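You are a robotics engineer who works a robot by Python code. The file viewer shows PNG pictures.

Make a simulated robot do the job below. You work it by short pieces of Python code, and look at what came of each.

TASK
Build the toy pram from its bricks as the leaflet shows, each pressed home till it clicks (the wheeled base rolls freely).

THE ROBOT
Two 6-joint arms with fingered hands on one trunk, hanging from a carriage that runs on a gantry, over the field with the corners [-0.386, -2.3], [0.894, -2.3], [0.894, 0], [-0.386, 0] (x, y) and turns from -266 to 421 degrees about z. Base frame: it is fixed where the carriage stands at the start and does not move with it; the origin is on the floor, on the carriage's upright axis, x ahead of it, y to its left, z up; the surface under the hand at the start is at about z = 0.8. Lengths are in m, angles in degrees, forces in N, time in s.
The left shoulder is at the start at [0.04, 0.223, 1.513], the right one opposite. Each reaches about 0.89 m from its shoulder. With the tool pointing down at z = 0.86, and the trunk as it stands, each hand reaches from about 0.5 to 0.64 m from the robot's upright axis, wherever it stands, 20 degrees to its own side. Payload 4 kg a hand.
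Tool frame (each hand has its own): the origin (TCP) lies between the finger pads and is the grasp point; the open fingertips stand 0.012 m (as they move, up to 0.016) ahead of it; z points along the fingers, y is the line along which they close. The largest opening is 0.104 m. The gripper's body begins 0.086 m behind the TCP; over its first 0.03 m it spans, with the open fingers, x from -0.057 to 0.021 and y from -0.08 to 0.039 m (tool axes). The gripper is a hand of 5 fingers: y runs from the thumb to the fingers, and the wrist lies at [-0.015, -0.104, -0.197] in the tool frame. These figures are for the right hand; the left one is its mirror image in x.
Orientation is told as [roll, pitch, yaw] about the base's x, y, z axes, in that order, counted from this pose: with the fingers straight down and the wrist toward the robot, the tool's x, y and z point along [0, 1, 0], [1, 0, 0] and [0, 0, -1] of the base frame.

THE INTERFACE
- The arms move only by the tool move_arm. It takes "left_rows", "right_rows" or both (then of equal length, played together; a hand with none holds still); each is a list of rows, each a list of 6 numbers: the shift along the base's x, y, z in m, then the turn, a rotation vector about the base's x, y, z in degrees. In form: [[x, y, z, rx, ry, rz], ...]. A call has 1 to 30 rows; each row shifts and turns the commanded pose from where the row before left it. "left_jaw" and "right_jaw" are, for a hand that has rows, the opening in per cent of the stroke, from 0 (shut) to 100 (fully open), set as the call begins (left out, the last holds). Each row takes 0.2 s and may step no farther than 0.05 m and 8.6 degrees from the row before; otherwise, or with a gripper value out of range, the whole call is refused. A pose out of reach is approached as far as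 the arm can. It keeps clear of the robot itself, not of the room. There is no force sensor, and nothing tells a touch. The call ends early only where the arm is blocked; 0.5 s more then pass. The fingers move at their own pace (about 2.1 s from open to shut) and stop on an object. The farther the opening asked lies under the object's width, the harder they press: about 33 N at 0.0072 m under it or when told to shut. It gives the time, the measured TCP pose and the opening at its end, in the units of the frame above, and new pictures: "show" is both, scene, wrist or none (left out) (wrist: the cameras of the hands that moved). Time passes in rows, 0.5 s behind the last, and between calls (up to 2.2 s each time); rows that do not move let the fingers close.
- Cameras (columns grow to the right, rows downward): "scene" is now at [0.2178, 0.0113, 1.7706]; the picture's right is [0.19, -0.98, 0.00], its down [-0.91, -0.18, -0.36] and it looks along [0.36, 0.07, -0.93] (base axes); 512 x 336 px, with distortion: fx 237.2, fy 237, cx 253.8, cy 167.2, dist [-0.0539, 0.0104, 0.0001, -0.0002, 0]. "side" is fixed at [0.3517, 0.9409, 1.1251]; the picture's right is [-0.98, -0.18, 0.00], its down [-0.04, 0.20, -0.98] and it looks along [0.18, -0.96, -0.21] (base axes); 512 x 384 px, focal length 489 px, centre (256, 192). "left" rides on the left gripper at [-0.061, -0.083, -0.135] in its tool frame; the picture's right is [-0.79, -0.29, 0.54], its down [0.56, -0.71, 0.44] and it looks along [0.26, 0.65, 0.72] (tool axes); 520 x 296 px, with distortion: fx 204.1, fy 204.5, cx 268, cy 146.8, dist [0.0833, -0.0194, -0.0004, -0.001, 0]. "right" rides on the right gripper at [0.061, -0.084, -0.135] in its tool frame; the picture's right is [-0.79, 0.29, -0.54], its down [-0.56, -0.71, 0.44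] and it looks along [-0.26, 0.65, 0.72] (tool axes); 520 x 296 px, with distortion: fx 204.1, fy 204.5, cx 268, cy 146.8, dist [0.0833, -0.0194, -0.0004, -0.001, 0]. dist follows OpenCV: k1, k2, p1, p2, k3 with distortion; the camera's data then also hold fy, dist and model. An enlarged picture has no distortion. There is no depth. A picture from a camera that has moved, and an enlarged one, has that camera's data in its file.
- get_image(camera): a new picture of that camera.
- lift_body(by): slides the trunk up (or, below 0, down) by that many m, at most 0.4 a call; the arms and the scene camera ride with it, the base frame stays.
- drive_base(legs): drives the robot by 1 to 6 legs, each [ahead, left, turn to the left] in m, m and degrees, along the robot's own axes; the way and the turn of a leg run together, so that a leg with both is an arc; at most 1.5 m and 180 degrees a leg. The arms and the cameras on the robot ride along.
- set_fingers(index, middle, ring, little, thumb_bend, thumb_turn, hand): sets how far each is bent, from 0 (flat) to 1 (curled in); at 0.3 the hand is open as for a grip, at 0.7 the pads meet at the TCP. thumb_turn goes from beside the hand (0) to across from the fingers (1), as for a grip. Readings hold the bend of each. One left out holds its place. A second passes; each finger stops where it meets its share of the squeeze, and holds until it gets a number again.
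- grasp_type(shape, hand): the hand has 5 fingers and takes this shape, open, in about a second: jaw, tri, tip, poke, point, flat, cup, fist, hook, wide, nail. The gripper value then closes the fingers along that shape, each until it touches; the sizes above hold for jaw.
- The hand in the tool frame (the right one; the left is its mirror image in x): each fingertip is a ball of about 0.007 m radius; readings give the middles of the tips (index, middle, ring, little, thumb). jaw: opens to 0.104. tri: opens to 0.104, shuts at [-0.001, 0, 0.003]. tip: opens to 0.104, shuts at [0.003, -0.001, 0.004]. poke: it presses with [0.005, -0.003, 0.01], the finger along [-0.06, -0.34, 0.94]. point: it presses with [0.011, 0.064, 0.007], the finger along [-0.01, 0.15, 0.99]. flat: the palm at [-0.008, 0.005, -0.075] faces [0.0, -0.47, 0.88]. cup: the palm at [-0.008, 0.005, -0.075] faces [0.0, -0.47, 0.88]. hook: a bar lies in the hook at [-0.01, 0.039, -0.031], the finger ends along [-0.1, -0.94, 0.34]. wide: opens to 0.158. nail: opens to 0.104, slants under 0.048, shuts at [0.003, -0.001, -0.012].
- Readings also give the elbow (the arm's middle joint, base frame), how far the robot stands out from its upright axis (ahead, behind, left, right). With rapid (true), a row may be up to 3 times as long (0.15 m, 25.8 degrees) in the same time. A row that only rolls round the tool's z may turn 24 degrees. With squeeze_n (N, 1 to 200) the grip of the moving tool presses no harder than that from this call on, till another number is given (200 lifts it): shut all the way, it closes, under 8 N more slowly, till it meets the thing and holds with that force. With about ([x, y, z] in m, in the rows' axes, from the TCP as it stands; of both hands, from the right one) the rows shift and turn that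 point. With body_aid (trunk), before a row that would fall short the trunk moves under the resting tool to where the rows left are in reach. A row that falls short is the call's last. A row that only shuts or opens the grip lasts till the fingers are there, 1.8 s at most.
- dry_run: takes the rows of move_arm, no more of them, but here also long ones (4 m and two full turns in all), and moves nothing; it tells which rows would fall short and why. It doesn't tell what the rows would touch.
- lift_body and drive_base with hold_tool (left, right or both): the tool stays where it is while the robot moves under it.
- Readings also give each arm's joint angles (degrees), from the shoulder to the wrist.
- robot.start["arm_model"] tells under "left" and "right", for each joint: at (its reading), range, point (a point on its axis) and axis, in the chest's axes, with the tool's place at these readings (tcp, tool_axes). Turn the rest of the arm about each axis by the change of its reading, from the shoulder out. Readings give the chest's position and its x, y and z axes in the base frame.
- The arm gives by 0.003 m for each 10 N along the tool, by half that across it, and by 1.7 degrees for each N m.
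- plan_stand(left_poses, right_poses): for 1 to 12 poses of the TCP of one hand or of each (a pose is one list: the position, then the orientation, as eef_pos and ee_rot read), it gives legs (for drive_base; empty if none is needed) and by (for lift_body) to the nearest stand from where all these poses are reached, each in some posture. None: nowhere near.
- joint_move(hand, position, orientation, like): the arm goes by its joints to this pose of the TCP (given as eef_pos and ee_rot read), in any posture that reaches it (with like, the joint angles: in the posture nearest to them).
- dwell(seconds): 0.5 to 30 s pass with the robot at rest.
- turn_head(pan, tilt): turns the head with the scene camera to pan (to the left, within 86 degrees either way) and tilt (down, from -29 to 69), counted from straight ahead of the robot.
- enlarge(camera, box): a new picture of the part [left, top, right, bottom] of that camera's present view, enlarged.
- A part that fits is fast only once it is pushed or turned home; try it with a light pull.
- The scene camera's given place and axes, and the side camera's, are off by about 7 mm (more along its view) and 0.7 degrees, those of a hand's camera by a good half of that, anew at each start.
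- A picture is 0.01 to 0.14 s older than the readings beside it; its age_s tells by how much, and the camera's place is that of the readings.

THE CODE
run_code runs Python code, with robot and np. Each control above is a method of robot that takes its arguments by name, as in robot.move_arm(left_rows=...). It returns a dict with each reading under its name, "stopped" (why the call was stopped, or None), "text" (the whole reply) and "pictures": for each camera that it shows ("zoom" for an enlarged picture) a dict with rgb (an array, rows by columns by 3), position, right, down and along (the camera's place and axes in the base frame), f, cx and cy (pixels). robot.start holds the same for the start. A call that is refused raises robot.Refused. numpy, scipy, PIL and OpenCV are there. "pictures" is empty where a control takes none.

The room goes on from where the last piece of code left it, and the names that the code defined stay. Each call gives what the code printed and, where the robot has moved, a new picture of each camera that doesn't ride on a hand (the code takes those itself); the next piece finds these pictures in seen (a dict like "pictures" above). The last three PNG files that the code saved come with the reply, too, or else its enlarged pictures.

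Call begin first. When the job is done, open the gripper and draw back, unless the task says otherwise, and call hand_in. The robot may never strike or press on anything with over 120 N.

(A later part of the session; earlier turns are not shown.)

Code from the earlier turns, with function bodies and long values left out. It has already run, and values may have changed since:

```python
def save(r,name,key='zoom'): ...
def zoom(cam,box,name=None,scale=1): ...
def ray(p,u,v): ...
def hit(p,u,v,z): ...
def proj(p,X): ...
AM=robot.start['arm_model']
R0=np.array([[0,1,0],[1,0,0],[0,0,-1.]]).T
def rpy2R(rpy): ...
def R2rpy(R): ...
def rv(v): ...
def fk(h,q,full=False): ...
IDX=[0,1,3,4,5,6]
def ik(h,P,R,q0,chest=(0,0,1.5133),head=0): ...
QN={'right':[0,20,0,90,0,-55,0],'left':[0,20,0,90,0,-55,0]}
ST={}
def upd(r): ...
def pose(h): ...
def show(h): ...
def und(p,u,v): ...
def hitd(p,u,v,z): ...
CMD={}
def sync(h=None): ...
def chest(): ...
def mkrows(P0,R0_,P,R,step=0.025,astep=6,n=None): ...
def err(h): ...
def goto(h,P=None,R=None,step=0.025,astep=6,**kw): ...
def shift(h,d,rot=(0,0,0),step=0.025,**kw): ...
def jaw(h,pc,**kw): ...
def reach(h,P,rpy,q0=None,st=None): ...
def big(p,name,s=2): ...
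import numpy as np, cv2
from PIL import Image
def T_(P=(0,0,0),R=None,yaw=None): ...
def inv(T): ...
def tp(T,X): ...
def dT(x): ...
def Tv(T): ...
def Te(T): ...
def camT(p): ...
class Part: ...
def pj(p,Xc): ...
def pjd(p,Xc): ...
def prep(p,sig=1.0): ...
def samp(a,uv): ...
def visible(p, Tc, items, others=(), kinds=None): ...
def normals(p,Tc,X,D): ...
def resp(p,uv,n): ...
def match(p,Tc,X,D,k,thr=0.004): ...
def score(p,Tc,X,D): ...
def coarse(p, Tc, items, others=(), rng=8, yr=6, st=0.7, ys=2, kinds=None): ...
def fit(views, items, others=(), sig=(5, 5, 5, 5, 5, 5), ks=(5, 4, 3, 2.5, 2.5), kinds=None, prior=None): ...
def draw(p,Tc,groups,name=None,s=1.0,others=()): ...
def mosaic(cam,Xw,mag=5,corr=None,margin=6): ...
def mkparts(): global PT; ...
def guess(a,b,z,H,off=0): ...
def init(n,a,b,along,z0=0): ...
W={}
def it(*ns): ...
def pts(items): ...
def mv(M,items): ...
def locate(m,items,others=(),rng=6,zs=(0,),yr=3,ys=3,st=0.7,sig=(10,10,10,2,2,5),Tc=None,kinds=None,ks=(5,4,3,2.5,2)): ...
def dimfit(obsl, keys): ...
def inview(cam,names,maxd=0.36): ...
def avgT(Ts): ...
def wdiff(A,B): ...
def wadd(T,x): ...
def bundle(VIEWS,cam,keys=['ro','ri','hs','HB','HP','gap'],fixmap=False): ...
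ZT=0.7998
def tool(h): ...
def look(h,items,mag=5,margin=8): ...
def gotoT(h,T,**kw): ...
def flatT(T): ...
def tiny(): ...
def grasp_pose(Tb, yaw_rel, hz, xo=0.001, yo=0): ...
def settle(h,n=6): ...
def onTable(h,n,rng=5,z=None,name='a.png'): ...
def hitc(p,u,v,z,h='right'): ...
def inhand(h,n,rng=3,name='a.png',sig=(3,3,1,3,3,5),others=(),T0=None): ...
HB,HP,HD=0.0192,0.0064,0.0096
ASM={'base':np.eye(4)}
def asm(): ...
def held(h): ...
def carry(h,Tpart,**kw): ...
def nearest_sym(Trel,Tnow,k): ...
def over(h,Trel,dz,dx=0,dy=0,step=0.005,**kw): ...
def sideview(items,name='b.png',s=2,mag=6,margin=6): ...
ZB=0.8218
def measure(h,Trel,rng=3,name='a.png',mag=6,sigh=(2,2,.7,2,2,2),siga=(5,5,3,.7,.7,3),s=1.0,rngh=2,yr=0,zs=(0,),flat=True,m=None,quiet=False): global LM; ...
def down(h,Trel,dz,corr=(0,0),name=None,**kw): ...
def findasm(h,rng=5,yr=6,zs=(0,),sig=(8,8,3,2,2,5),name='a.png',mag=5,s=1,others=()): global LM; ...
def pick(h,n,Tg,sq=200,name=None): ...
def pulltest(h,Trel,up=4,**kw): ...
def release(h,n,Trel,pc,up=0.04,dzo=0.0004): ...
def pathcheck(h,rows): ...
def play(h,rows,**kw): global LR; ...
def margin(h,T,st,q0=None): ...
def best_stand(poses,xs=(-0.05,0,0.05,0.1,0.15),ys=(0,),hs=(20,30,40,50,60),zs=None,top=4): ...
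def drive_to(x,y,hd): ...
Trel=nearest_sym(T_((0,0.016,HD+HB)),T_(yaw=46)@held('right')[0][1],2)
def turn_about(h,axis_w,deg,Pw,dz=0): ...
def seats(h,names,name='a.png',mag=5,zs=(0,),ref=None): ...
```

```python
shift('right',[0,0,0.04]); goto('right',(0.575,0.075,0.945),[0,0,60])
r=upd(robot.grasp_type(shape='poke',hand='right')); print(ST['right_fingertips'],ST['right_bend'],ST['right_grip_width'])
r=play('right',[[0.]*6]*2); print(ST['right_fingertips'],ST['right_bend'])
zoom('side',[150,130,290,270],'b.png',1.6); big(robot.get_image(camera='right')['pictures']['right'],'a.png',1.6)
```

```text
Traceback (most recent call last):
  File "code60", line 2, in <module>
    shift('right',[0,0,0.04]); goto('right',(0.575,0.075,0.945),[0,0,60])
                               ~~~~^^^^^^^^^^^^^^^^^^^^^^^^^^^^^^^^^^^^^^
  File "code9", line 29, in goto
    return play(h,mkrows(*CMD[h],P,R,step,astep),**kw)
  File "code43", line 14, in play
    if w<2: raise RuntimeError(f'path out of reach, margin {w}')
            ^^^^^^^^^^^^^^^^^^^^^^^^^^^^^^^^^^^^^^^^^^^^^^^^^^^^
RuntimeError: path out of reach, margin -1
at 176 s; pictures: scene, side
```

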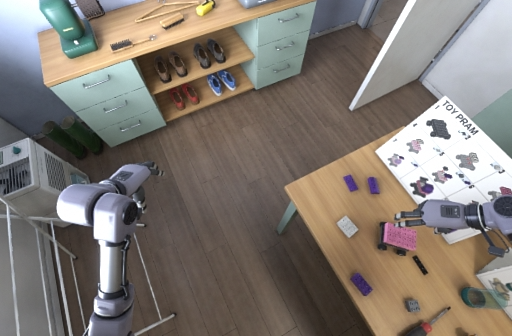

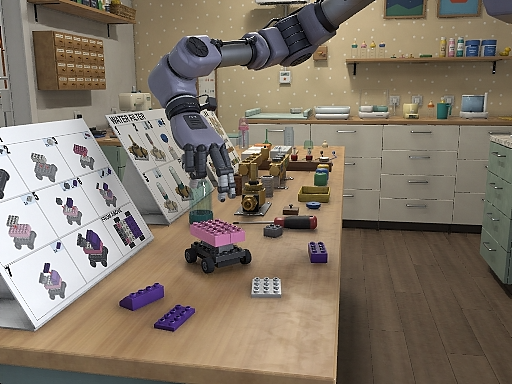

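```python
show('right'); print(chest())
for yaw in (136,110,85,60): print(yaw,reach('right',(0.585,0.085,0.945),[0,0,yaw],q0=ST['right_joint angles']))
Tg=grasp_pose(W['wp'],90,0.012); print(R2rpy(Tg[:3,:3]))
Tp=grasp_pose(W['base']@T_((0,0,HD+2*HB)),90,0.012)
print(best_stand([('right',Tg),('right',T_((0,0,0.1))@Tg),('right',Tp),('right',T_((0,0,0.07))@Tp)],xs=(-0.03,0.03,0.1),hs=(40,50,60),zs=(1.393,1.43)))
```

```text
right [0.5966 0.0935 0.9449] [0.0, 0.3, 136.2] w 0.0971 q [-7.2, 62.0, 0.0, 92.0, 98.2, -74.5, -79.6]
(array([-0.01  ,  0.0007,  1.3917]), np.float64(61.97941506428543))
136 (np.True_, np.float64(45.4), [-12, 66, 95, 102, -70, -80])
110 (np.True_, np.float64(31.8), [-34, 84, 104, 112, -31, -59])
85 (np.False_, np.float64(16.9), [-49, 83, 94, -41, 12, 105])
60 (np.False_, np.float64(13.8), [-52, 79, 111, 2, -22, 79])
[ 0.      0.     98.8727]
[(33.9, -0.03, 0, 1.43, 60), (32.7, -0.03, 0, 1.43, 50), (32.7, -0.03, 0, 1.393, 50), (28.7, -0.03, 0, 1.393, 60)]
at 176 s; pictures: none, as the robot has not moved
```

```python
r=upd(robot.drive_base(legs=[[0,0,-13]],hold_tool='right')); sync(); show('right'); print(chest())
goto('right',(0.575,0.075,0.945),[0,0,60]); print(settle('right',4))
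r=upd(robot.grasp_type(shape='poke',hand='right')); print(ST['right_fingertips'],ST['right_bend'],ST['right_grip_width'])
r=play('right',[[0.]*6]*2); print(ST['right_fingertips'],ST['right_bend'])
zoom('side',[150,130,290,270],'b.png',1.6); big(robot.get_image(camera='right')['pictures']['right'],'a.png',1.6)
```

```text
right [0.5962 0.0901 0.9464] [-0.1, -0.2, 135.5] w 0.0971 q [20.3, 33.2, 0.0, 81.9, 70.0, -101.6, -83.0]
(array([-0.01  ,  0.0007,  1.3917]), np.float64(48.7014280619285))
(array([ 1.35,  0.4 ,  0.08,  0.  , -0.  ,  0.  ]), array([0.35, 0.25, 0.04, 0.  , 0.  , 0.  ]))
[[0.005, -0.0067, -0.0001], [-0.0093, -0.0029, -0.0425], [-0.0265, -0.0067, -0.0495], [-0.0417, -0.0103, -0.0561], [0.0144, 0.0017, -0.0342]] [0.73, 0.9, 0.92, 0.92, 1.0, 0.88] 0.0
[[0.0053, -0.0113, -0.0007], [-0.0091, -0.0028, -0.0471], [-0.0254, -0.0072, -0.0548], [-0.0427, -0.0092, -0.0621], [0.0142, -0.0005, -0.0351]] [0.74, 0.93, 0.95, 0.96, 1.0, 0.88]
at 189 s; pictures: scene, side, b.png, a.png
```

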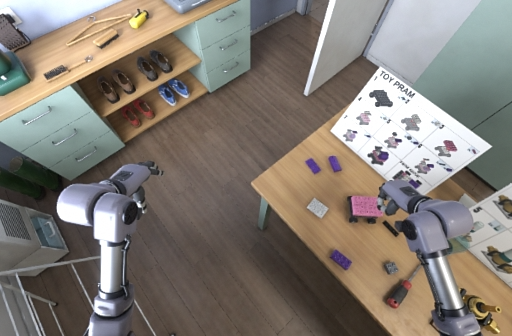

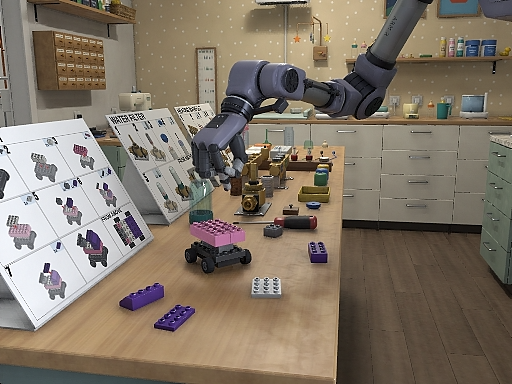

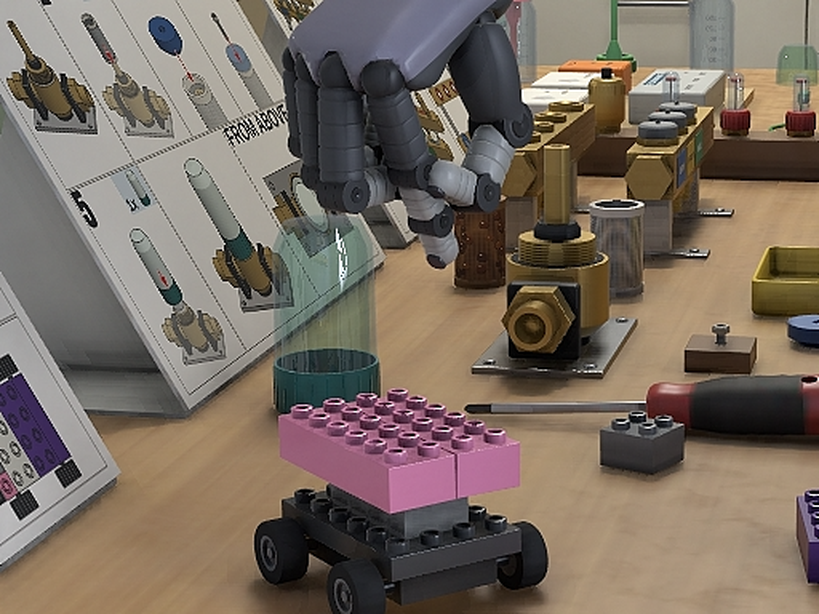

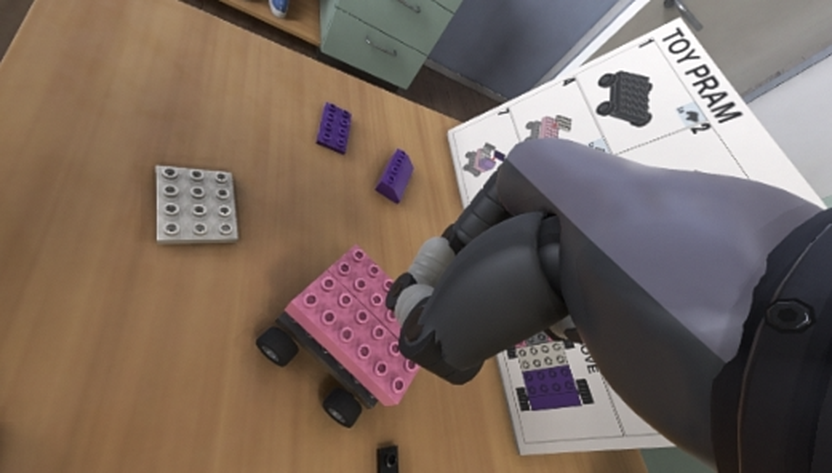

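```python
r=upd(robot.grasp_type(shape='tri',hand='right')); 
goto('right',(0.585,0.085,0.915),[0,0,45]); m=findasm('right',sig=(8,8,1,.5,.5,5),name=None)
jaw('right',0); play('right',[[0.]*6]*2); print(ST['right_fingertips'],ST['right_bend'],ST['right_grip_width'])
def press_pose(x,y,ztop,yaw_rel=90,tipz=0.011,xo=0.002):
    B=flatT(W['base']); B[2,3]=ZB; return B@T_((x,y,ztop+tipz),yaw=yaw_rel)@T_(R=R0)@T_((xo,0,0))
Tq=press_pose(0,0,HD+2*HB+0.0044); gotoT('right',T_((0,0,0.006))@Tq,step=0.008); print(err('right'))
ms=sideview(asm(),s=2,margin=12)
```

```text
base [586.48  83.03 820.78   0.95  -0.49 -44.57] 1406 0.61
[[0.0064, 0.0051, 0.0044], [-0.0094, 0.0002, 0.0015], [-0.0277, -0.0059, -0.0638], [-0.0426, -0.0098, -0.068], [-0.0011, -0.0014, 0.0001]] [0.7, 0.72, 1.0, 1.0, 0.74, 1.0] 0.0001
(array([-0.1, -0.4,  0.6]), array([0.21, 0.21, 0.07]))
at 197 s; pictures: scene, side, b.png
```

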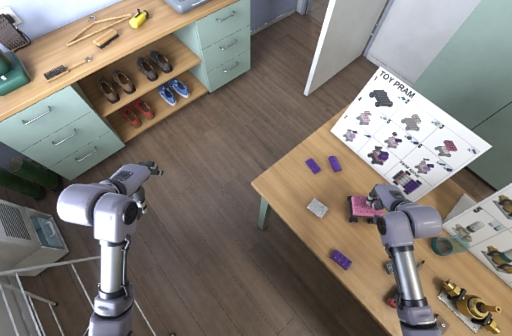

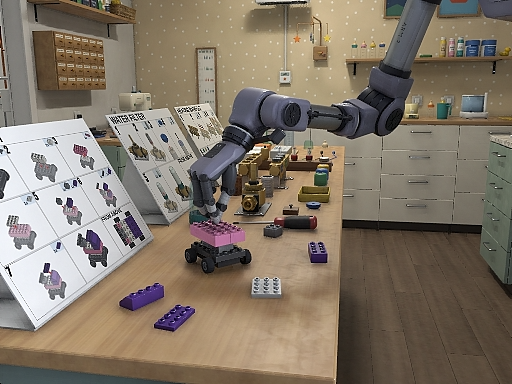

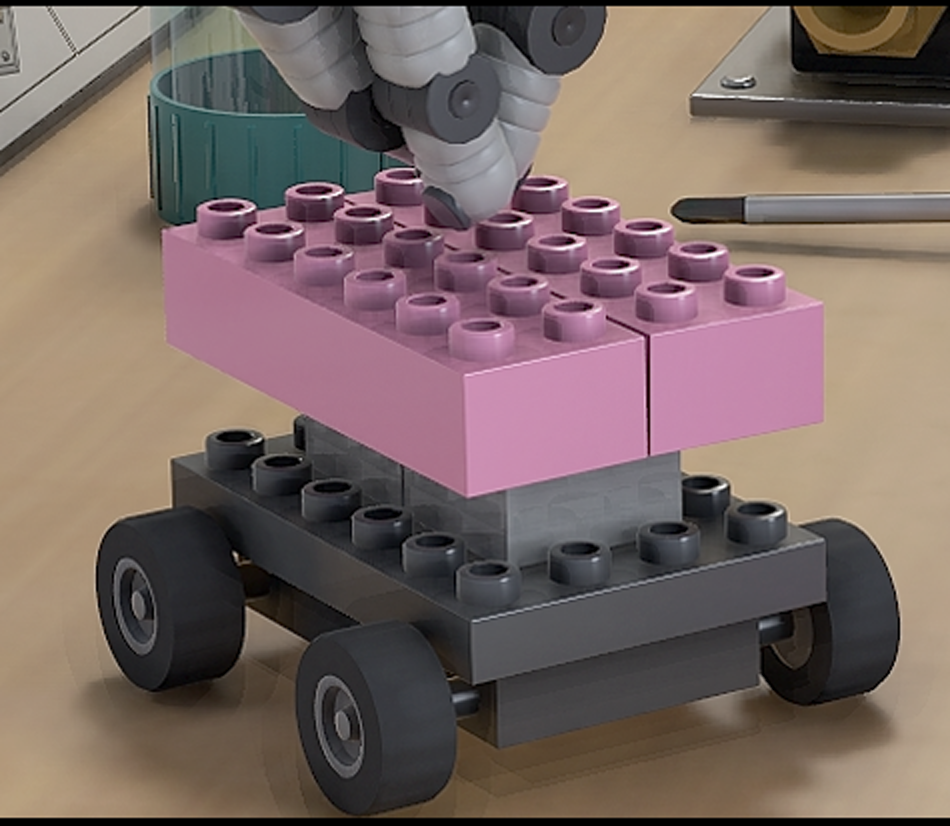

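```python
shift('right',[0,0,0.003]); jaw('right',4); play('right',[[0.]*6]); print(ST['right_fingertips'])
gotoT('right',Tq,step=0.003)
for i in range(4):
    shift('right',[0,0,-0.0025]); print(err('right'),[ST['right_fingertips'][k] for k in (0,1,4)])
ms=sideview(asm(),s=2,margin=12)
```

```text
[[0.0062, 0.0091, 0.0038], [-0.0098, 0.0089, 0.004], [-0.0255, -0.0072, -0.0549], [-0.0412, -0.0106, -0.0628], [-0.001, -0.0105, 0.0026]]
(array([ 1. , -0.5,  3.3]), array([ 0.28,  0.  , -0.03])) [[0.0061, 0.009, 0.002], [-0.0099, 0.0093, 0.0024], [-0.001, -0.0105, 0.0026]]
(array([1.9, 2.6, 6.3]), array([ 0.21, -0.07,  0.17])) [[0.0063, 0.008, 0.0029], [-0.0106, 0.0084, 0.0039], [-0.001, -0.0105, 0.0026]]
(array([ 2.8, -0.2,  8.8]), array([ 0.28, -0.14,  0.17])) [[0.0061, 0.0065, 0.0041], [-0.0096, 0.0088, 0.0038], [0.0002, -0.0109, 0.0028]]
(array([ 5.1,  0.1, 10.9]), array([-0.07, -0.21,  0.07])) [[0.0059, 0.0101, 0.004], [-0.0091, 0.0078, 0.0038], [-0.0002, -0.0118, 0.0033]]
at 205 s; pictures: scene, side, b.png
```

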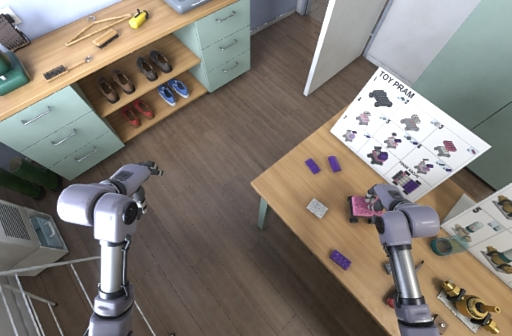

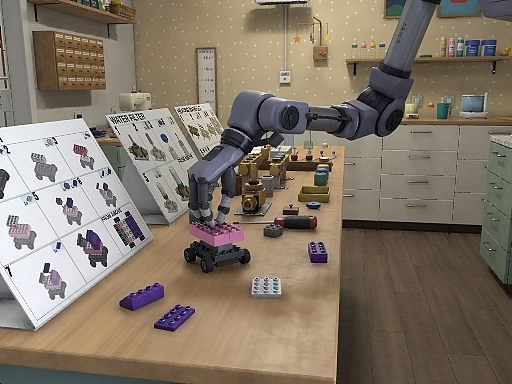

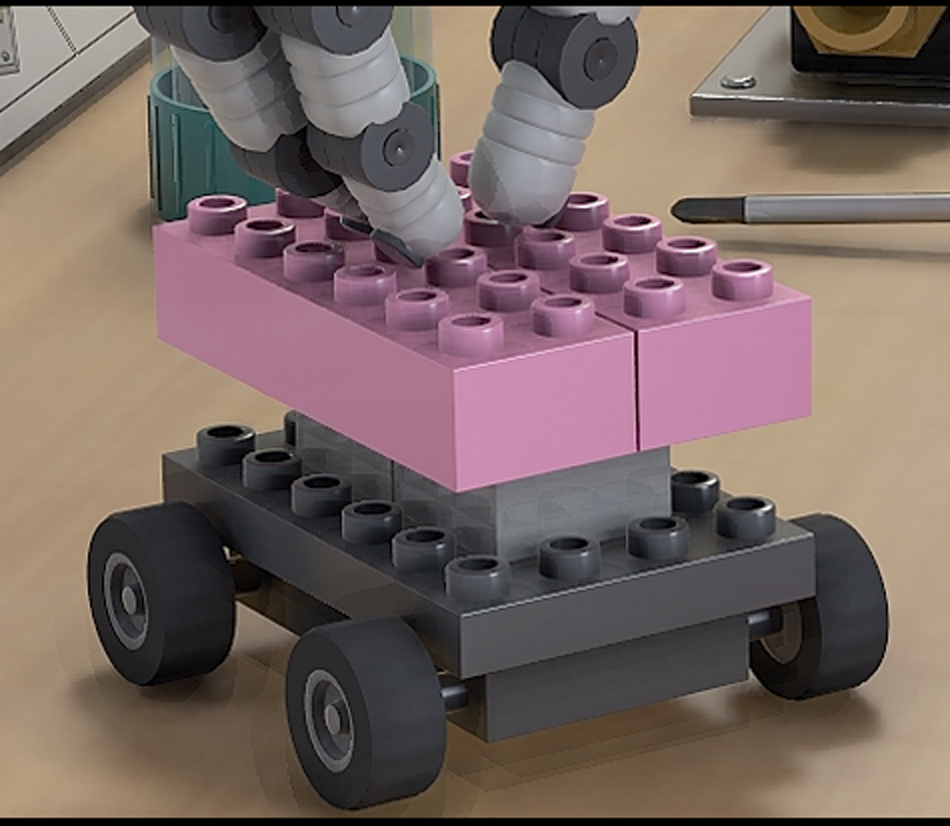

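```python
shift('right',[0,0,0.012],step=0.003); shift('right',[0,0,0.03],step=0.01,right_jaw=70)
goto('right',(0.605,0.055,0.915),[0,0,45])
seats('right',['pk1','pk2'],mag=6); ms=sideview(asm(),s=2)
```

```text
base [586.56  82.56 822.57   0.44  -0.29 -44.71] 1284 0.83
pk1 [ 0.   -0.14 -0.15 -0.9   0.04  0.01] 541 0.97 [0.06 0.12 0.14 0.17 0.16 0.1 ]
pk2 [ 0.   -0.1   0.05 -0.18 -0.01 -0.  ] 632 0.95 [0.05 0.05 0.11 0.11 0.15 0.07]
at 209 s; pictures: scene, side, a.png, b.png
```

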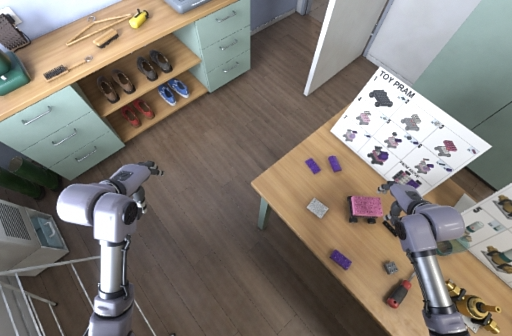

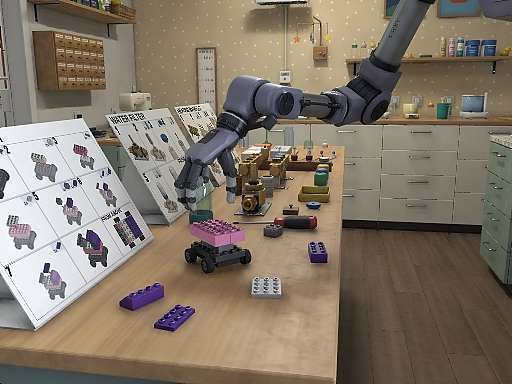

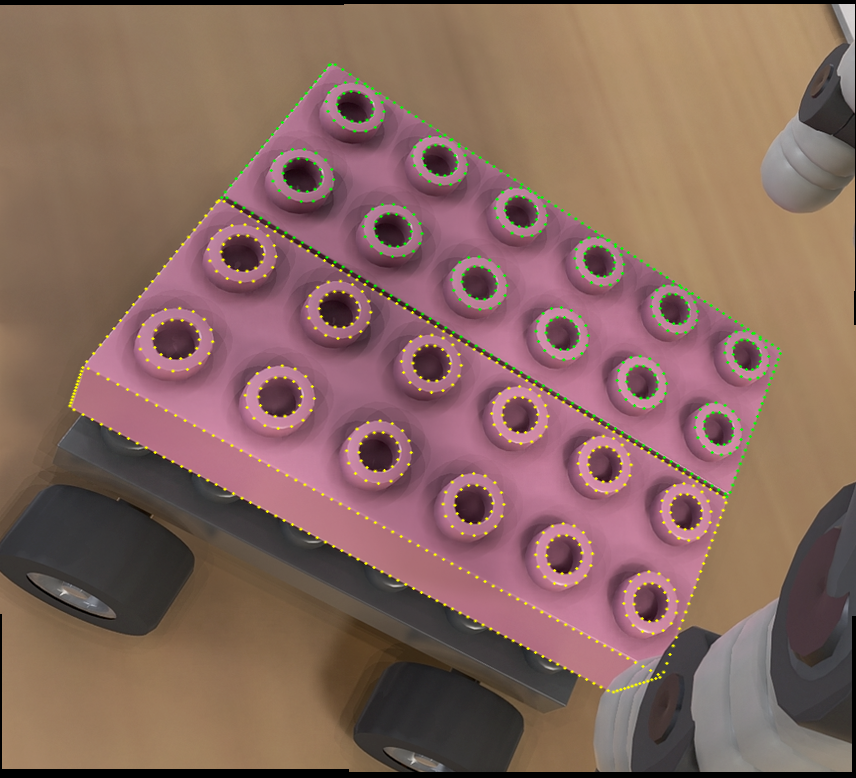

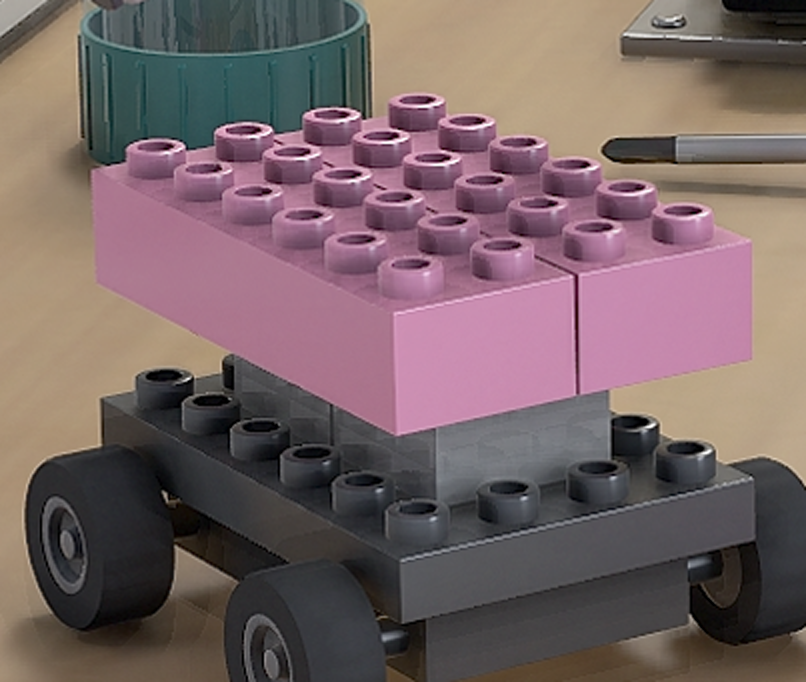

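```python
ASM['pk1']=T_((0,0,-0.0001))@ASM['pk1']
Tg=grasp_pose(W['wp'],90,0.011,xo=0.001)
gotoT('right',T_((0,0,0.105))@Tg,right_jaw=76); gotoT('right',T_((0,0,0.04))@Tg); print(settle('right',4)); show('right'); print(ST['right_fingertips'])
m=onTable('right','wp')
```

```text
(array([ 0.64,  0.83, -0.59,  0.03, -0.2 ,  0.33]), array([0.3 , 0.65, 0.48, 0.  , 0.  , 0.  ]))
right [0.4729 0.1936 0.8507] [-0.2, 0.0, 99.2] w 0.0793 q [3.7, 8.0, 0.0, 96.1, 36.3, -75.5, -50.9]
[[0.0101, 0.0457, 0.0038], [-0.0101, 0.0471, 0.0037], [-0.0255, -0.0072, -0.0549], [-0.0412, -0.0106, -0.0628], [0.0006, -0.0467, 0.0027]]
wp [474.8  193.29 799.3   -0.02  -0.07   8.9 ] {'n': 606, 'inl': 0.84, 'med': 0.17, 'sd': array([0.06, 0.09, 0.18, 0.12, 0.12, 0.07])}
at 214 s; pictures: scene, side, a.png
```

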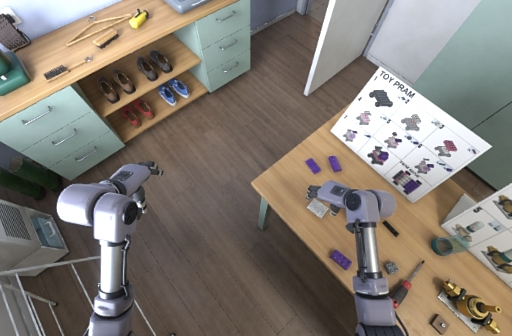

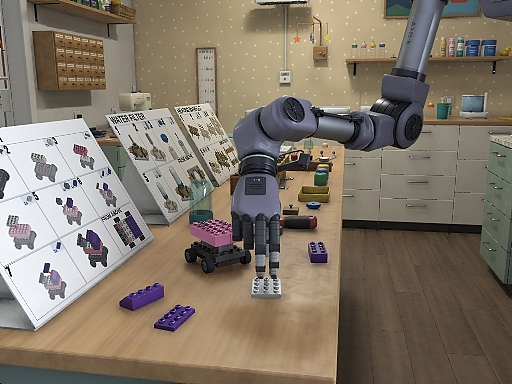

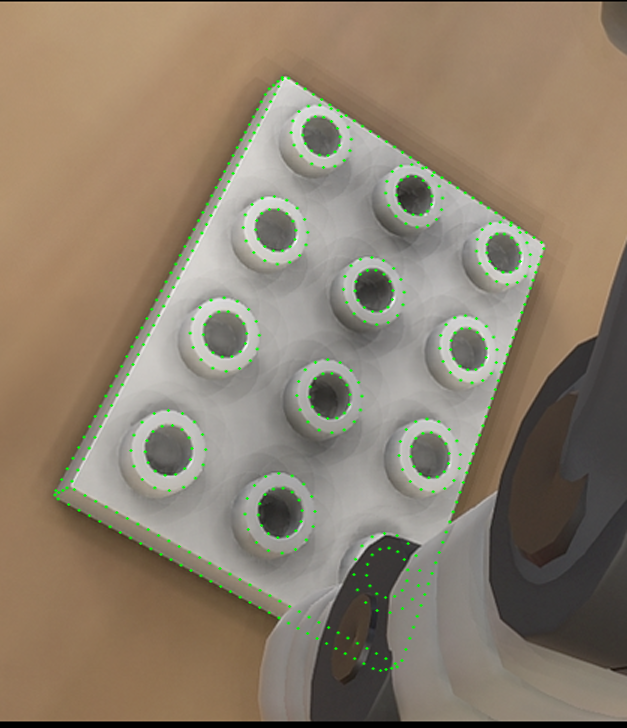

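```python
Tg=grasp_pose(W['wp'],90,0.0108,xo=0.001)@T_(R=rv([-0.7,0,0]))
gotoT('right',T_((0,0,0.008))@Tg,step=0.01); gotoT('right',Tg,step=0.003); print(err('right'))
pick('right','wp',Tg,sq=15)
shift('right',[0,0,0.02],step=0.005)
m=inhand('right','wp',T0=held('right')[0][1],sig=(3,3,2,4,4,5)); ms=sideview(held('right'),margin=10,s=1.5)
```

```text
(array([-0.9, -2. ,  1.8]), array([-0.06,  0.4 , -0.1 ]))
right [0.4743 0.1913 0.8131] [0.2, -0.5, 98.7] w 0.0549 q [4.1, 7.7, 0.0, 88.8, 37.8, -69.7, -54.8]
[[0.0084, 0.0324, 0.0039], [-0.0101, 0.032, 0.0029], [-0.0264, -0.007, -0.0587], [-0.0422, -0.01, -0.0634], [-0.0004, -0.0382, 0.0029]]
wp [474.63 190.31 798.96   1.11  -1.01  12.27] in tool [ -3.05  -0.37 -11.11   0.41  -0.97 -86.62] {'n': 600, 'inl': 0.23, 'med': 0.71, 'sd': array([0.13, 0.17, 0.26, 0.24, 0.37, 0.12])}
wp [472.17 186.05 819.58   1.26  -1.42   8.46] in tool [ -6.88   2.72 -10.44   0.56  -1.42 -90.43] {'n': 596, 'inl': 0.21, 'med': 0.43, 'sd': array([0.1 , 0.18, 0.3 , 0.38, 0.45, 0.14])}
at 220 s; pictures: scene, side, a.png, b.png
```

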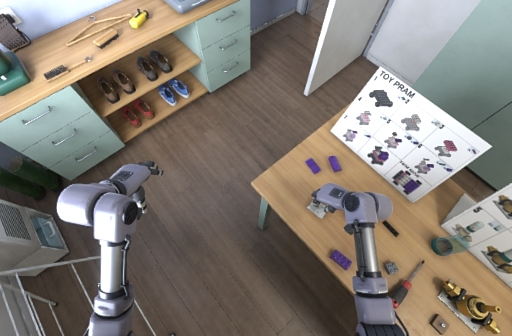

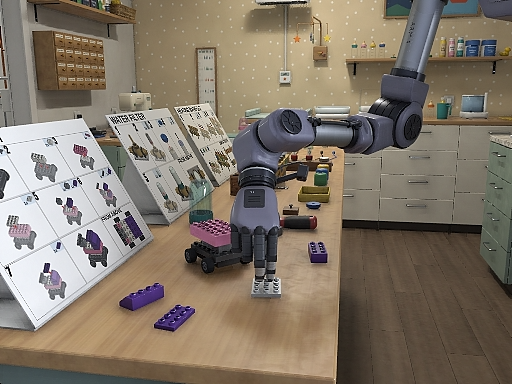

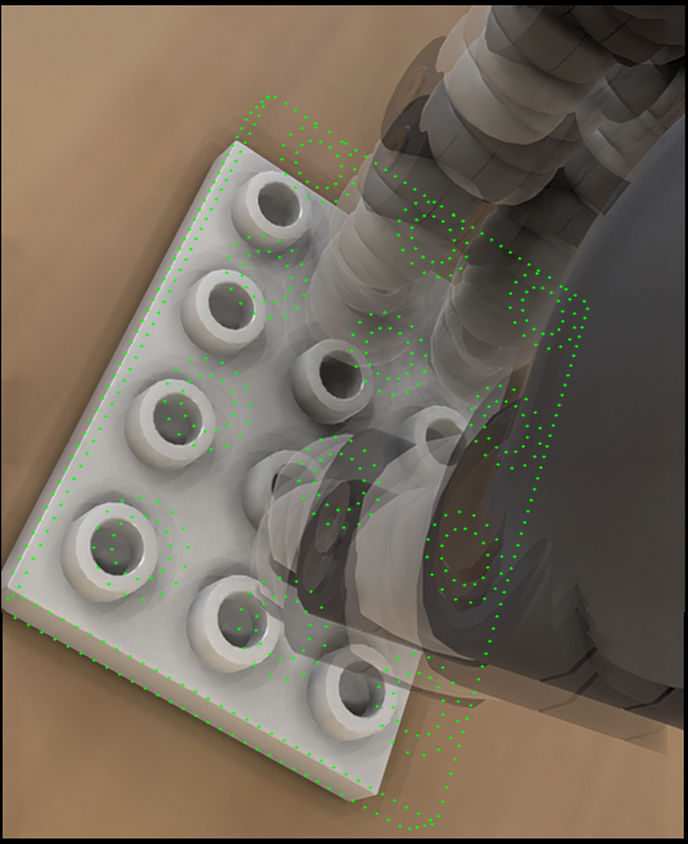

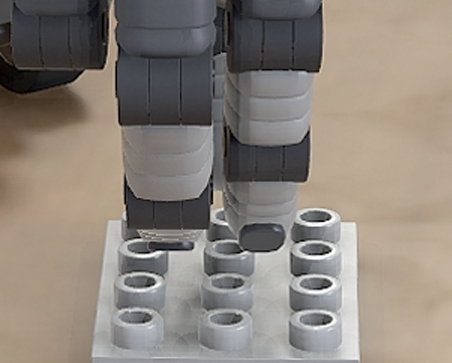

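```python
shift('right',[0,0,0.04],step=0.01,right_jaw=62)
goto('right',(0.47,0.13,0.89),[0,0,12],squeeze_n=200)
def shot(h,s=1.5):
    T=tool(h); X=tp(T,np.array([[0,y,z] for y in(-0.055,0.055) for z in(-0.045,0.018)])); m=mosaic('side',X,mag=6,margin=2)
    return (255*(m['rgb']/255.)**0.8).astype(np.uint8)
def sheet(ims,name,cols=3,s=1.0):
    h=max(i.shape[0] for i in ims); w=max(i.shape[1] for i in ims); R=-(-len(ims)//cols); o=np.zeros((R*h,cols*w,3),np.uint8)
    for k,i in enumerate(ims): o[k//cols*h:k//cols*h+i.shape[0],k%cols*w:k%cols*w+i.shape[1]]=i
    Image.fromarray(cv2.resize(o,None,fx=s,fy=s,interpolation=cv2.INTER_CUBIC)).save(name)
ims=[shot('right')]; print('tri',ST['right_grip_width'],ST['right_fingertips'])
upd(robot.grasp_type(shape='nail',hand='right'))
for pc in (62,52,45,31,15):
    jaw('right',pc); play('right',[[0.]*6]); ims.append(shot('right')); print(pc,ST['right_grip_width'],[ST['right_fingertips'][k] for k in (0,1,4)],ST['right_bend'])
sheet(ims,'a.png',3,1.0)
```

```text
tri 0.0648 [[0.0089, 0.0391, 0.0038], [-0.0101, 0.0388, 0.0049], [-0.0263, -0.0072, -0.0546], [-0.0422, -0.0102, -0.0616], [0.0001, -0.0401, 0.0024]]
62 0.0647 [[0.009, 0.0385, -0.001], [-0.0096, -0.0041, -0.0466], [-0.0006, -0.0401, -0.002]] [0.48, 0.93, 0.95, 0.96, 0.39, 0.99]
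52 0.0544 [[0.0094, 0.0326, -0.007], [-0.0105, -0.0038, -0.0462], [-0.0005, -0.0341, -0.0083]] [0.56, 0.93, 0.95, 0.96, 0.38, 1.0]
45 0.0468 [[0.0089, 0.0289, -0.0124], [-0.0105, -0.0038, -0.0462], [-0.0002, -0.0315, -0.0127]] [0.61, 0.93, 0.95, 0.96, 0.39, 1.0]
31 0.0324 [[0.0086, 0.0224, -0.0121], [-0.0105, -0.0038, -0.0462], [0.0003, -0.0232, -0.0129]] [0.7, 0.93, 0.95, 0.96, 0.5, 1.0]
15 0.0156 [[0.0073, 0.0138, -0.0121], [-0.0105, -0.0038, -0.0462], [0.0005, -0.016, -0.0134]] [0.73, 0.93, 0.95, 0.96, 0.5, 1.0]
at 234 s; pictures: scene, side, a.png
```

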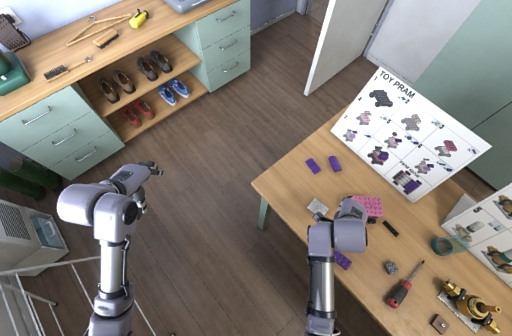

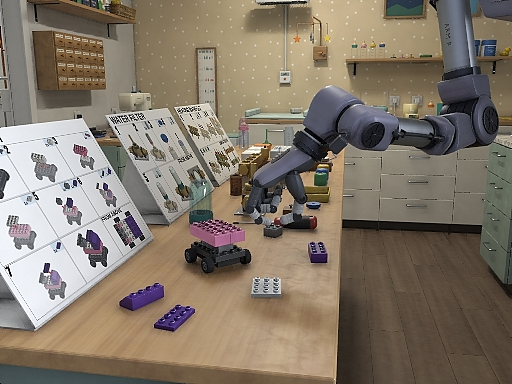

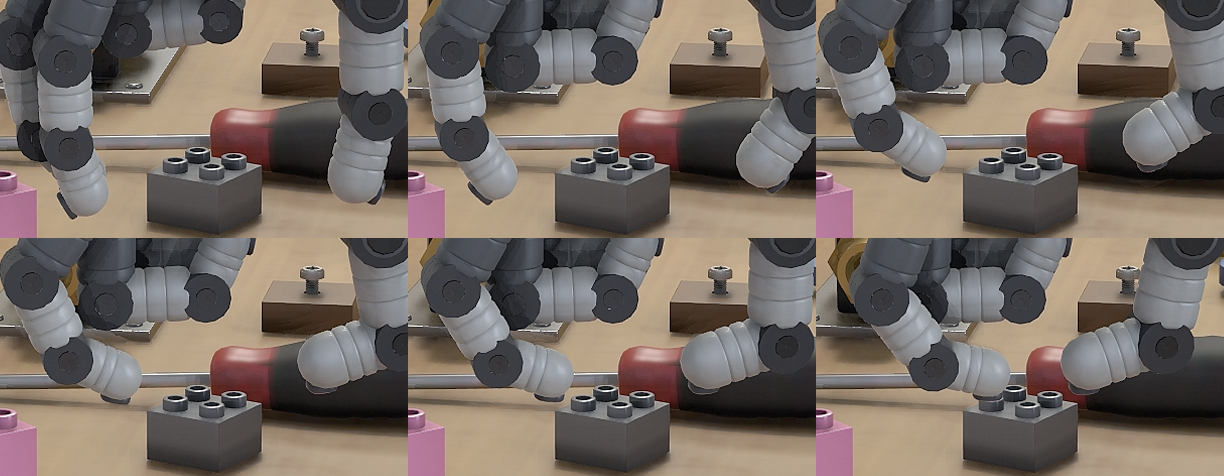

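```python
W['wp']=T_((0.4746,0.191,ZT),yaw=9.5)
Tg=grasp_pose(W['wp'],0,0.0,xo=-0.0045,yo=0.001); print(R2rpy(Tg[:3,:3]),reach('right',Tg[:3,3],Tg[:3,:3]),reach('right',Tg[:3,3]+[0,0,0.1],Tg[:3,:3]))
gotoT('right',T_((0,0,0.045))@Tg,right_jaw=49); play('right',[[0.]*6]*3); print(ST['right_grip_width'],[ST['right_fingertips'][k] for k in (0,1,4)])
def onTable(h,n,rng=5,yr=3,name='a.png',s=1.2):
    m=look(h,it(n),margin=8+rng); T=flatT(W[n]); T[2,3]=ZT
    M,i=locate(m,[(PT[n],T)],rng=rng,yr=yr,ys=1.5,sig=(10,10,0.7,.15,.15,5)); print(n,Te(M@T),i['n'],i['inl']); W[n]=flatT(M@T)
    if name: draw(m,m['T'],[[(PT[n],M@T)]],name,s)
    return m
m=onTable('right','wp',rng=6,yr=6)
```

```text
[0.  0.  9.5] (np.True_, np.float64(11.0), [-1, -12, 80, -42, -53, 54]) (np.True_, np.float64(6.6), [-1, -16, 99, -39, -68, 40])
clock: 234.3
left_eef_pos: [0.0696, 0.53, 1.0093]
left_ee_rot: [0.0, 0.1, 38.5]
left_grip_width: 0.1037
left_shape: jaw
left_bend: [0.3, 0.3, 0.3, 0.3, 0.3, 0.98]
left_fingertips: [[-0.0112, 0.0576, 0.0025], [0.0104, 0.0587, 0.0039], [0.0317, 0.0595, 0.0001], [0.0552, 0.0554, -0.0176], [0.0006, -0.059, 0.0021]]
left_joint angles: [0.2, 11.8, 0.0, 125.2, 15.7, -87.5, -1.6]
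left_elbow: [-0.1827, 0.2477, 1.0555]
right_eef_pos: [0.4679, 0.13, 0.8901]
right_ee_rot: [0.4, -0.1, 12.2]
right_grip_width: (array([ -8.4, -56.7,  45.3]), array([ 0.41, -0.02,  2.7 ]))
Traceback (most recent call last):
  File "code69", line 4, in <module>
    gotoT('right',T_((0,0,0.045))@Tg,right_jaw=49); play('right',[[0.]*6]*3); print(ST['right_grip_width'],[ST['right_fingertips'][k] for k in (0,1,4)])
    ~~~~~^^^^^^^^^^^^^^^^^^^^^^^^^^^^^^^^^^^^^^^^^
  File "code21", line 9, in gotoT
    def gotoT(h,T,**kw): return goto(h,T[:3,3],T[:3,:3],**kw)
                                ~~~~^^^^^^^^^^^^^^^^^^^^^^^^^
  File "code9", line 29, in goto
    return play(h,mkrows(*CMD[h],P,R,step,astep),**kw)
  File "code43", line 22, in play
    print(r['text'][:500],e); raise RuntimeError('move fell short or stopped')
                              ^^^^^^^^^^^^^^^^^^^^^^^^^^^^^^^^^^^^^^^^^^^^^^^^
RuntimeError: move fell short or stopped
at 234 s; pictures: scene, side
```

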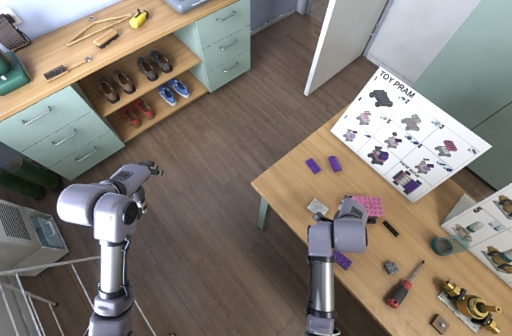

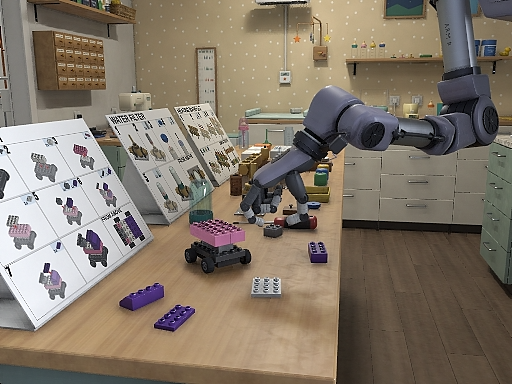

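```python
print(LR['text'][400:]); sync('right')
T=T_((0,0,0.045))@Tg; rows=mkrows(*CMD['right'],T[:3,3],T[:3,:3]); print(rows); print(robot.dry_run(right_rows=rows)['text'])
```

```text
477, 1.0555]
right_eef_pos: [0.4679, 0.13, 0.8901]
right_ee_rot: [0.4, -0.1, 12.2]
right_grip_width: 0.0381
right_shape: nail
right_bend: [0.65, 0.93, 0.95, 0.96, 0.44, 1.0]
right_fingertips: [[0.0076, 0.0265, -0.0119], [-0.0105, -0.0038, -0.0462], [-0.0261, -0.0067, -0.0553], [-0.0421, -0.0102, -0.061], [-0.0003, -0.0281, -0.0124]]
right_joint angles: [-9.4, -11.5, 0.0, 107.0, -32.3, -66.2, 36.4]
right_elbow: [0.1162, -0.0917, 1.0558]
right hand out of reach, approached as far as the arm can: row 1 (row 1: the arm would meet the robot's body; short by 0.026 m and 1.0 degrees)
right joints allow a turn about the tool's z of: [0.0, -150.0]
trunk travel left (down, up): [-0.566, 0.234]
robot x, y, heading: [-0.0131, -0.0006, 48.8]
stands out: [0.529, 0.094, 0.365, 0.338]
chest position: [-0.0094, 0.0001, 1.392]
chest axes: [[0.6596, 0.7516, 0.0], [-0.7516, 0.6596, 0.0], [0.0, 0.0, 1.0]]
head pan, tilt: [0.0, 64.9]
[[0.002809666609303448, 0.018908920799647715, -0.015100000000000002, -0.13723703813883947, 0.007639565564138982, -0.9001124711240984], [0.002809666609303448, 0.018908920799647715, -0.015100000000000002, -0.13723703813883947, 0.007639565564138982, -0.9001124711240984], [0.002809666609303448, 0.018908920799647715, -0.015100000000000002, -0.13723703813883947, 0.007639565564138982, -0.9001124711240984]]
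right hand would fall short: row 1, 2, 3 (row 1: the arm would meet the robot's body; short by 0.024 m and 1.0 degrees; another posture of the arm reaches the last pose; with body_aid the robot looks for a place from which the rows are in reach)
right fingertips at the last pose, as now bent (base frame): [[0.506, 0.198, 0.856], [0.474, 0.174, 0.893], [0.474, 0.157, 0.902], [0.474, 0.141, 0.907], [0.444, 0.179, 0.857]]
at 234 s; pictures: scene, side
```

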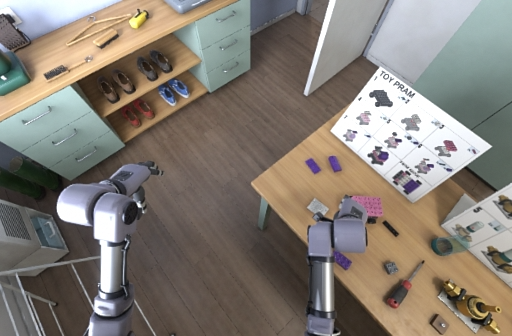

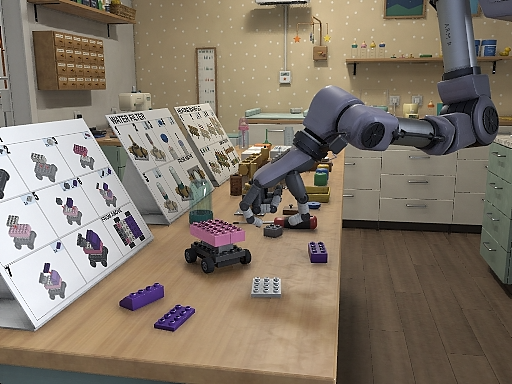

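```python
def margin(h,T,st,q0=None):
    q,e=ik(h,T[:3,3],T[:3,:3],QN[h] if q0 is None else q0,np.array(st[:3]),st[3]); rg=np.array(AM[h]['range'],float)[IDX]; rg[1,0]=-11
    mg=min(np.minimum(q[IDX]-rg[:,0],rg[:,1]-q[IDX]).min(),abs(q[5])-15)
    return (mg if e<1 else -e/5),q
def pathcheck(h,rows):
    for i in range(0,1):
        t=robot.dry_run(**{h+'_rows':rows[:30]})['text']
        if 'every row is in reach' not in t: print(t[:400]); return -1
    return 10
Tpl=grasp_pose(W['base']@T_((0.008,0,HD+2*HB)),180,0.004)
for yr_ in (0,180):
    Tg=grasp_pose(W['wp'],yr_,0.0,xo=-0.0045,yo=0.001)
    print(yr_,best_stand([('right',Tg),('right',T_((0,0,0.1))@Tg),('right',Tpl),('right',T_((0,0,0.05))@Tpl)],xs=(-0.06,-0.02,0.04,0.1),hs=(45,50,55,60,65)))
```

```text
0 [(19.1, -0.06, 0, 1.392, 65), (14.4, -0.06, 0, 1.392, 60), (13.9, -0.02, 0, 1.392, 65), (9.1, -0.06, 0, 1.392, 55)]
180 [(-0.6, -0.06, 0, 1.392, 55), (-0.7, 0.1, 0, 1.392, 45), (-1.5, -0.02, 0, 1.392, 45), (-3.0, -0.06, 0, 1.392, 50)]
at 234 s; pictures: none, as the robot has not moved
```

```python
drive_to(-0.03,0,62); show('right')
Tg=grasp_pose(W['wp'],0,0.0,xo=-0.0045,yo=0.001)
gotoT('right',T_((0,0,0.07))@Tg,right_jaw=49); gotoT('right',T_((0,0,0.04))@Tg); print(settle('right',4)); print(ST['right_grip_width'],[ST['right_fingertips'][k] for k in (0,1,4)])
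def onTable(h,n,rng=5,yr=3,name='a.png',s=1.2):
    m=look(h,it(n),margin=8+rng); T=flatT(W[n]); T[2,3]=ZT
    M,i=locate(m,[(PT[n],T)],rng=rng,yr=yr,ys=1.5,sig=(10,10,0.7,.15,.15,5)); print(n,Te(M@T),i['n'],i['inl']); W[n]=flatT(M@T)
    if name: draw(m,m['T'],[[(PT[n],M@T)]],name,s)
    return m
m=onTable('right','wp',rng=6,yr=6)
```

```text
stand (array([-0.0299,  0.0001,  1.3923]), np.float64(62.307376096484425)) [0.4034 0.238  0.8898] [-0.0791  0.5339  1.0096]
right [0.4034 0.238  0.8898] [0.1, 0.0, 25.8] w 0.0508 q [-9.3, -11.6, 0.0, 106.9, -32.5, -66.3, 36.4]
(array([ 0.27,  0.47,  0.17,  0.17, -0.27,  0.2 ]), array([0.25, 0.55, 0.04, 0.04, 0.01, 0.  ]))
0.0508 [[0.0085, 0.0307, -0.0103], [-0.0105, -0.0038, -0.0462], [0.0009, -0.0323, -0.0111]]
wp [473.37 190.67 799.22  -0.08  -0.     8.02] 606 0.84
at 240 s; pictures: scene, side, a.png
```

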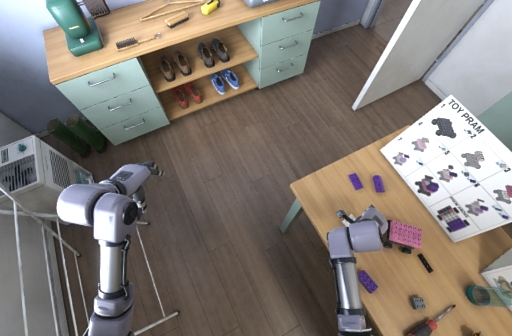

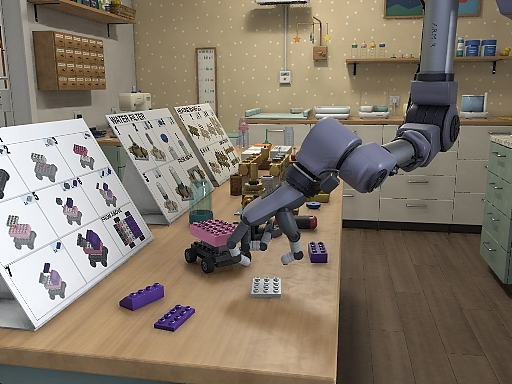

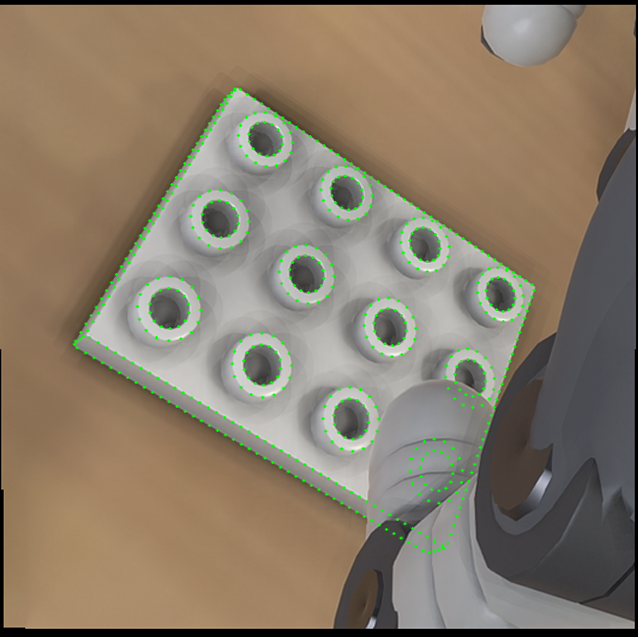

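```python
Tg=grasp_pose(W['wp'],0,0.0,xo=-0.0045,yo=0.0008)
gotoT('right',T_((0,0,0.012))@Tg,step=0.008); gotoT('right',T_((0,0,0.002))@Tg,step=0.003); print(err('right'))
gotoT('right',T_((0,0,-0.001))@Tg,step=0.002); print(err('right'))
gotoT('right',T_((0,0,-0.0035))@Tg,step=0.002); print(err('right'),[ST['right_fingertips'][k] for k in (0,4)])
ims=[shot('right')]
jaw('right',0,squeeze_n=6); play('right',[[0.]*6]*3); print(err('right'),ST['right_grip_width'],[ST['right_fingertips'][k] for k in (0,4)])
ims.append(shot('right')); sheet(ims,'b.png',2,1.4)
```

```text
(array([-1.2, -0.3,  0.5]), array([-0.14,  0.28, -0.22]))
(array([1.5, 0.2, 0.5]), array([-0.04,  0.3 , -0.22]))
(array([-0.1, -0.6,  1.6]), array([-0.03,  0.2 , -0.22])) [[0.0085, 0.0307, -0.0103], [0.0004, -0.033, -0.0114]]
(array([ 0.1, -0.3,  1.1]), array([-0.04,  0.3 , -0.22])) 0.0415 [[0.0083, 0.0271, -0.0121], [-0.0004, -0.0294, -0.0129]]
at 246 s; pictures: scene, side, b.png
```

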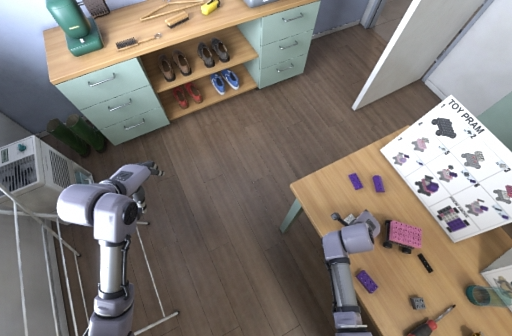

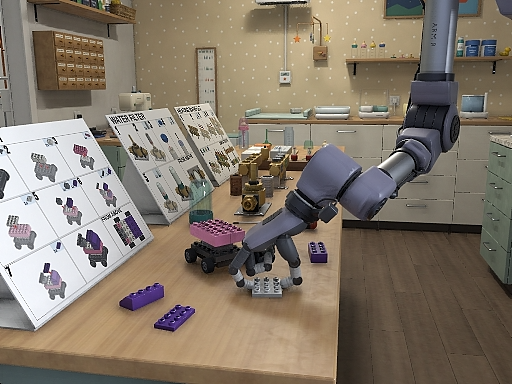

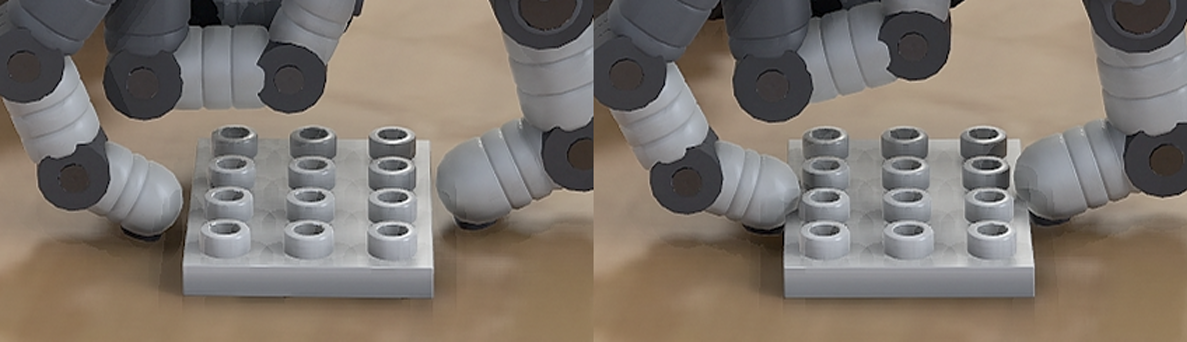

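```python
Tw=W['wp'].copy(); z0=pose('right')[0][2]
shift('right',[0,0,0.016],step=0.004); print(ST['right_grip_width'],[ST['right_fingertips'][k] for k in (0,4)])
ims=[shot('right')]; sheet(ims,'b.png',1,1.6)
m=inhand('right','wp',T0=T_((0,0,0.0155))@Tw,sig=(3,3,2,4,4,5))
```

```text
0.0415 [[0.0083, 0.0271, -0.0121], [-0.0002, -0.0294, -0.0127]]
wp [473.43 191.02 812.98  -0.39   0.59  12.66] in tool [-0.7   4.84  1.26 -0.39  0.59  4.64] {'n': 595, 'inl': 0.61, 'med': 0.21, 'sd': array([0.11, 0.06, 0.15, 0.17, 0.15, 0.08])}
at 247 s; pictures: scene, side, b.png, a.png
```

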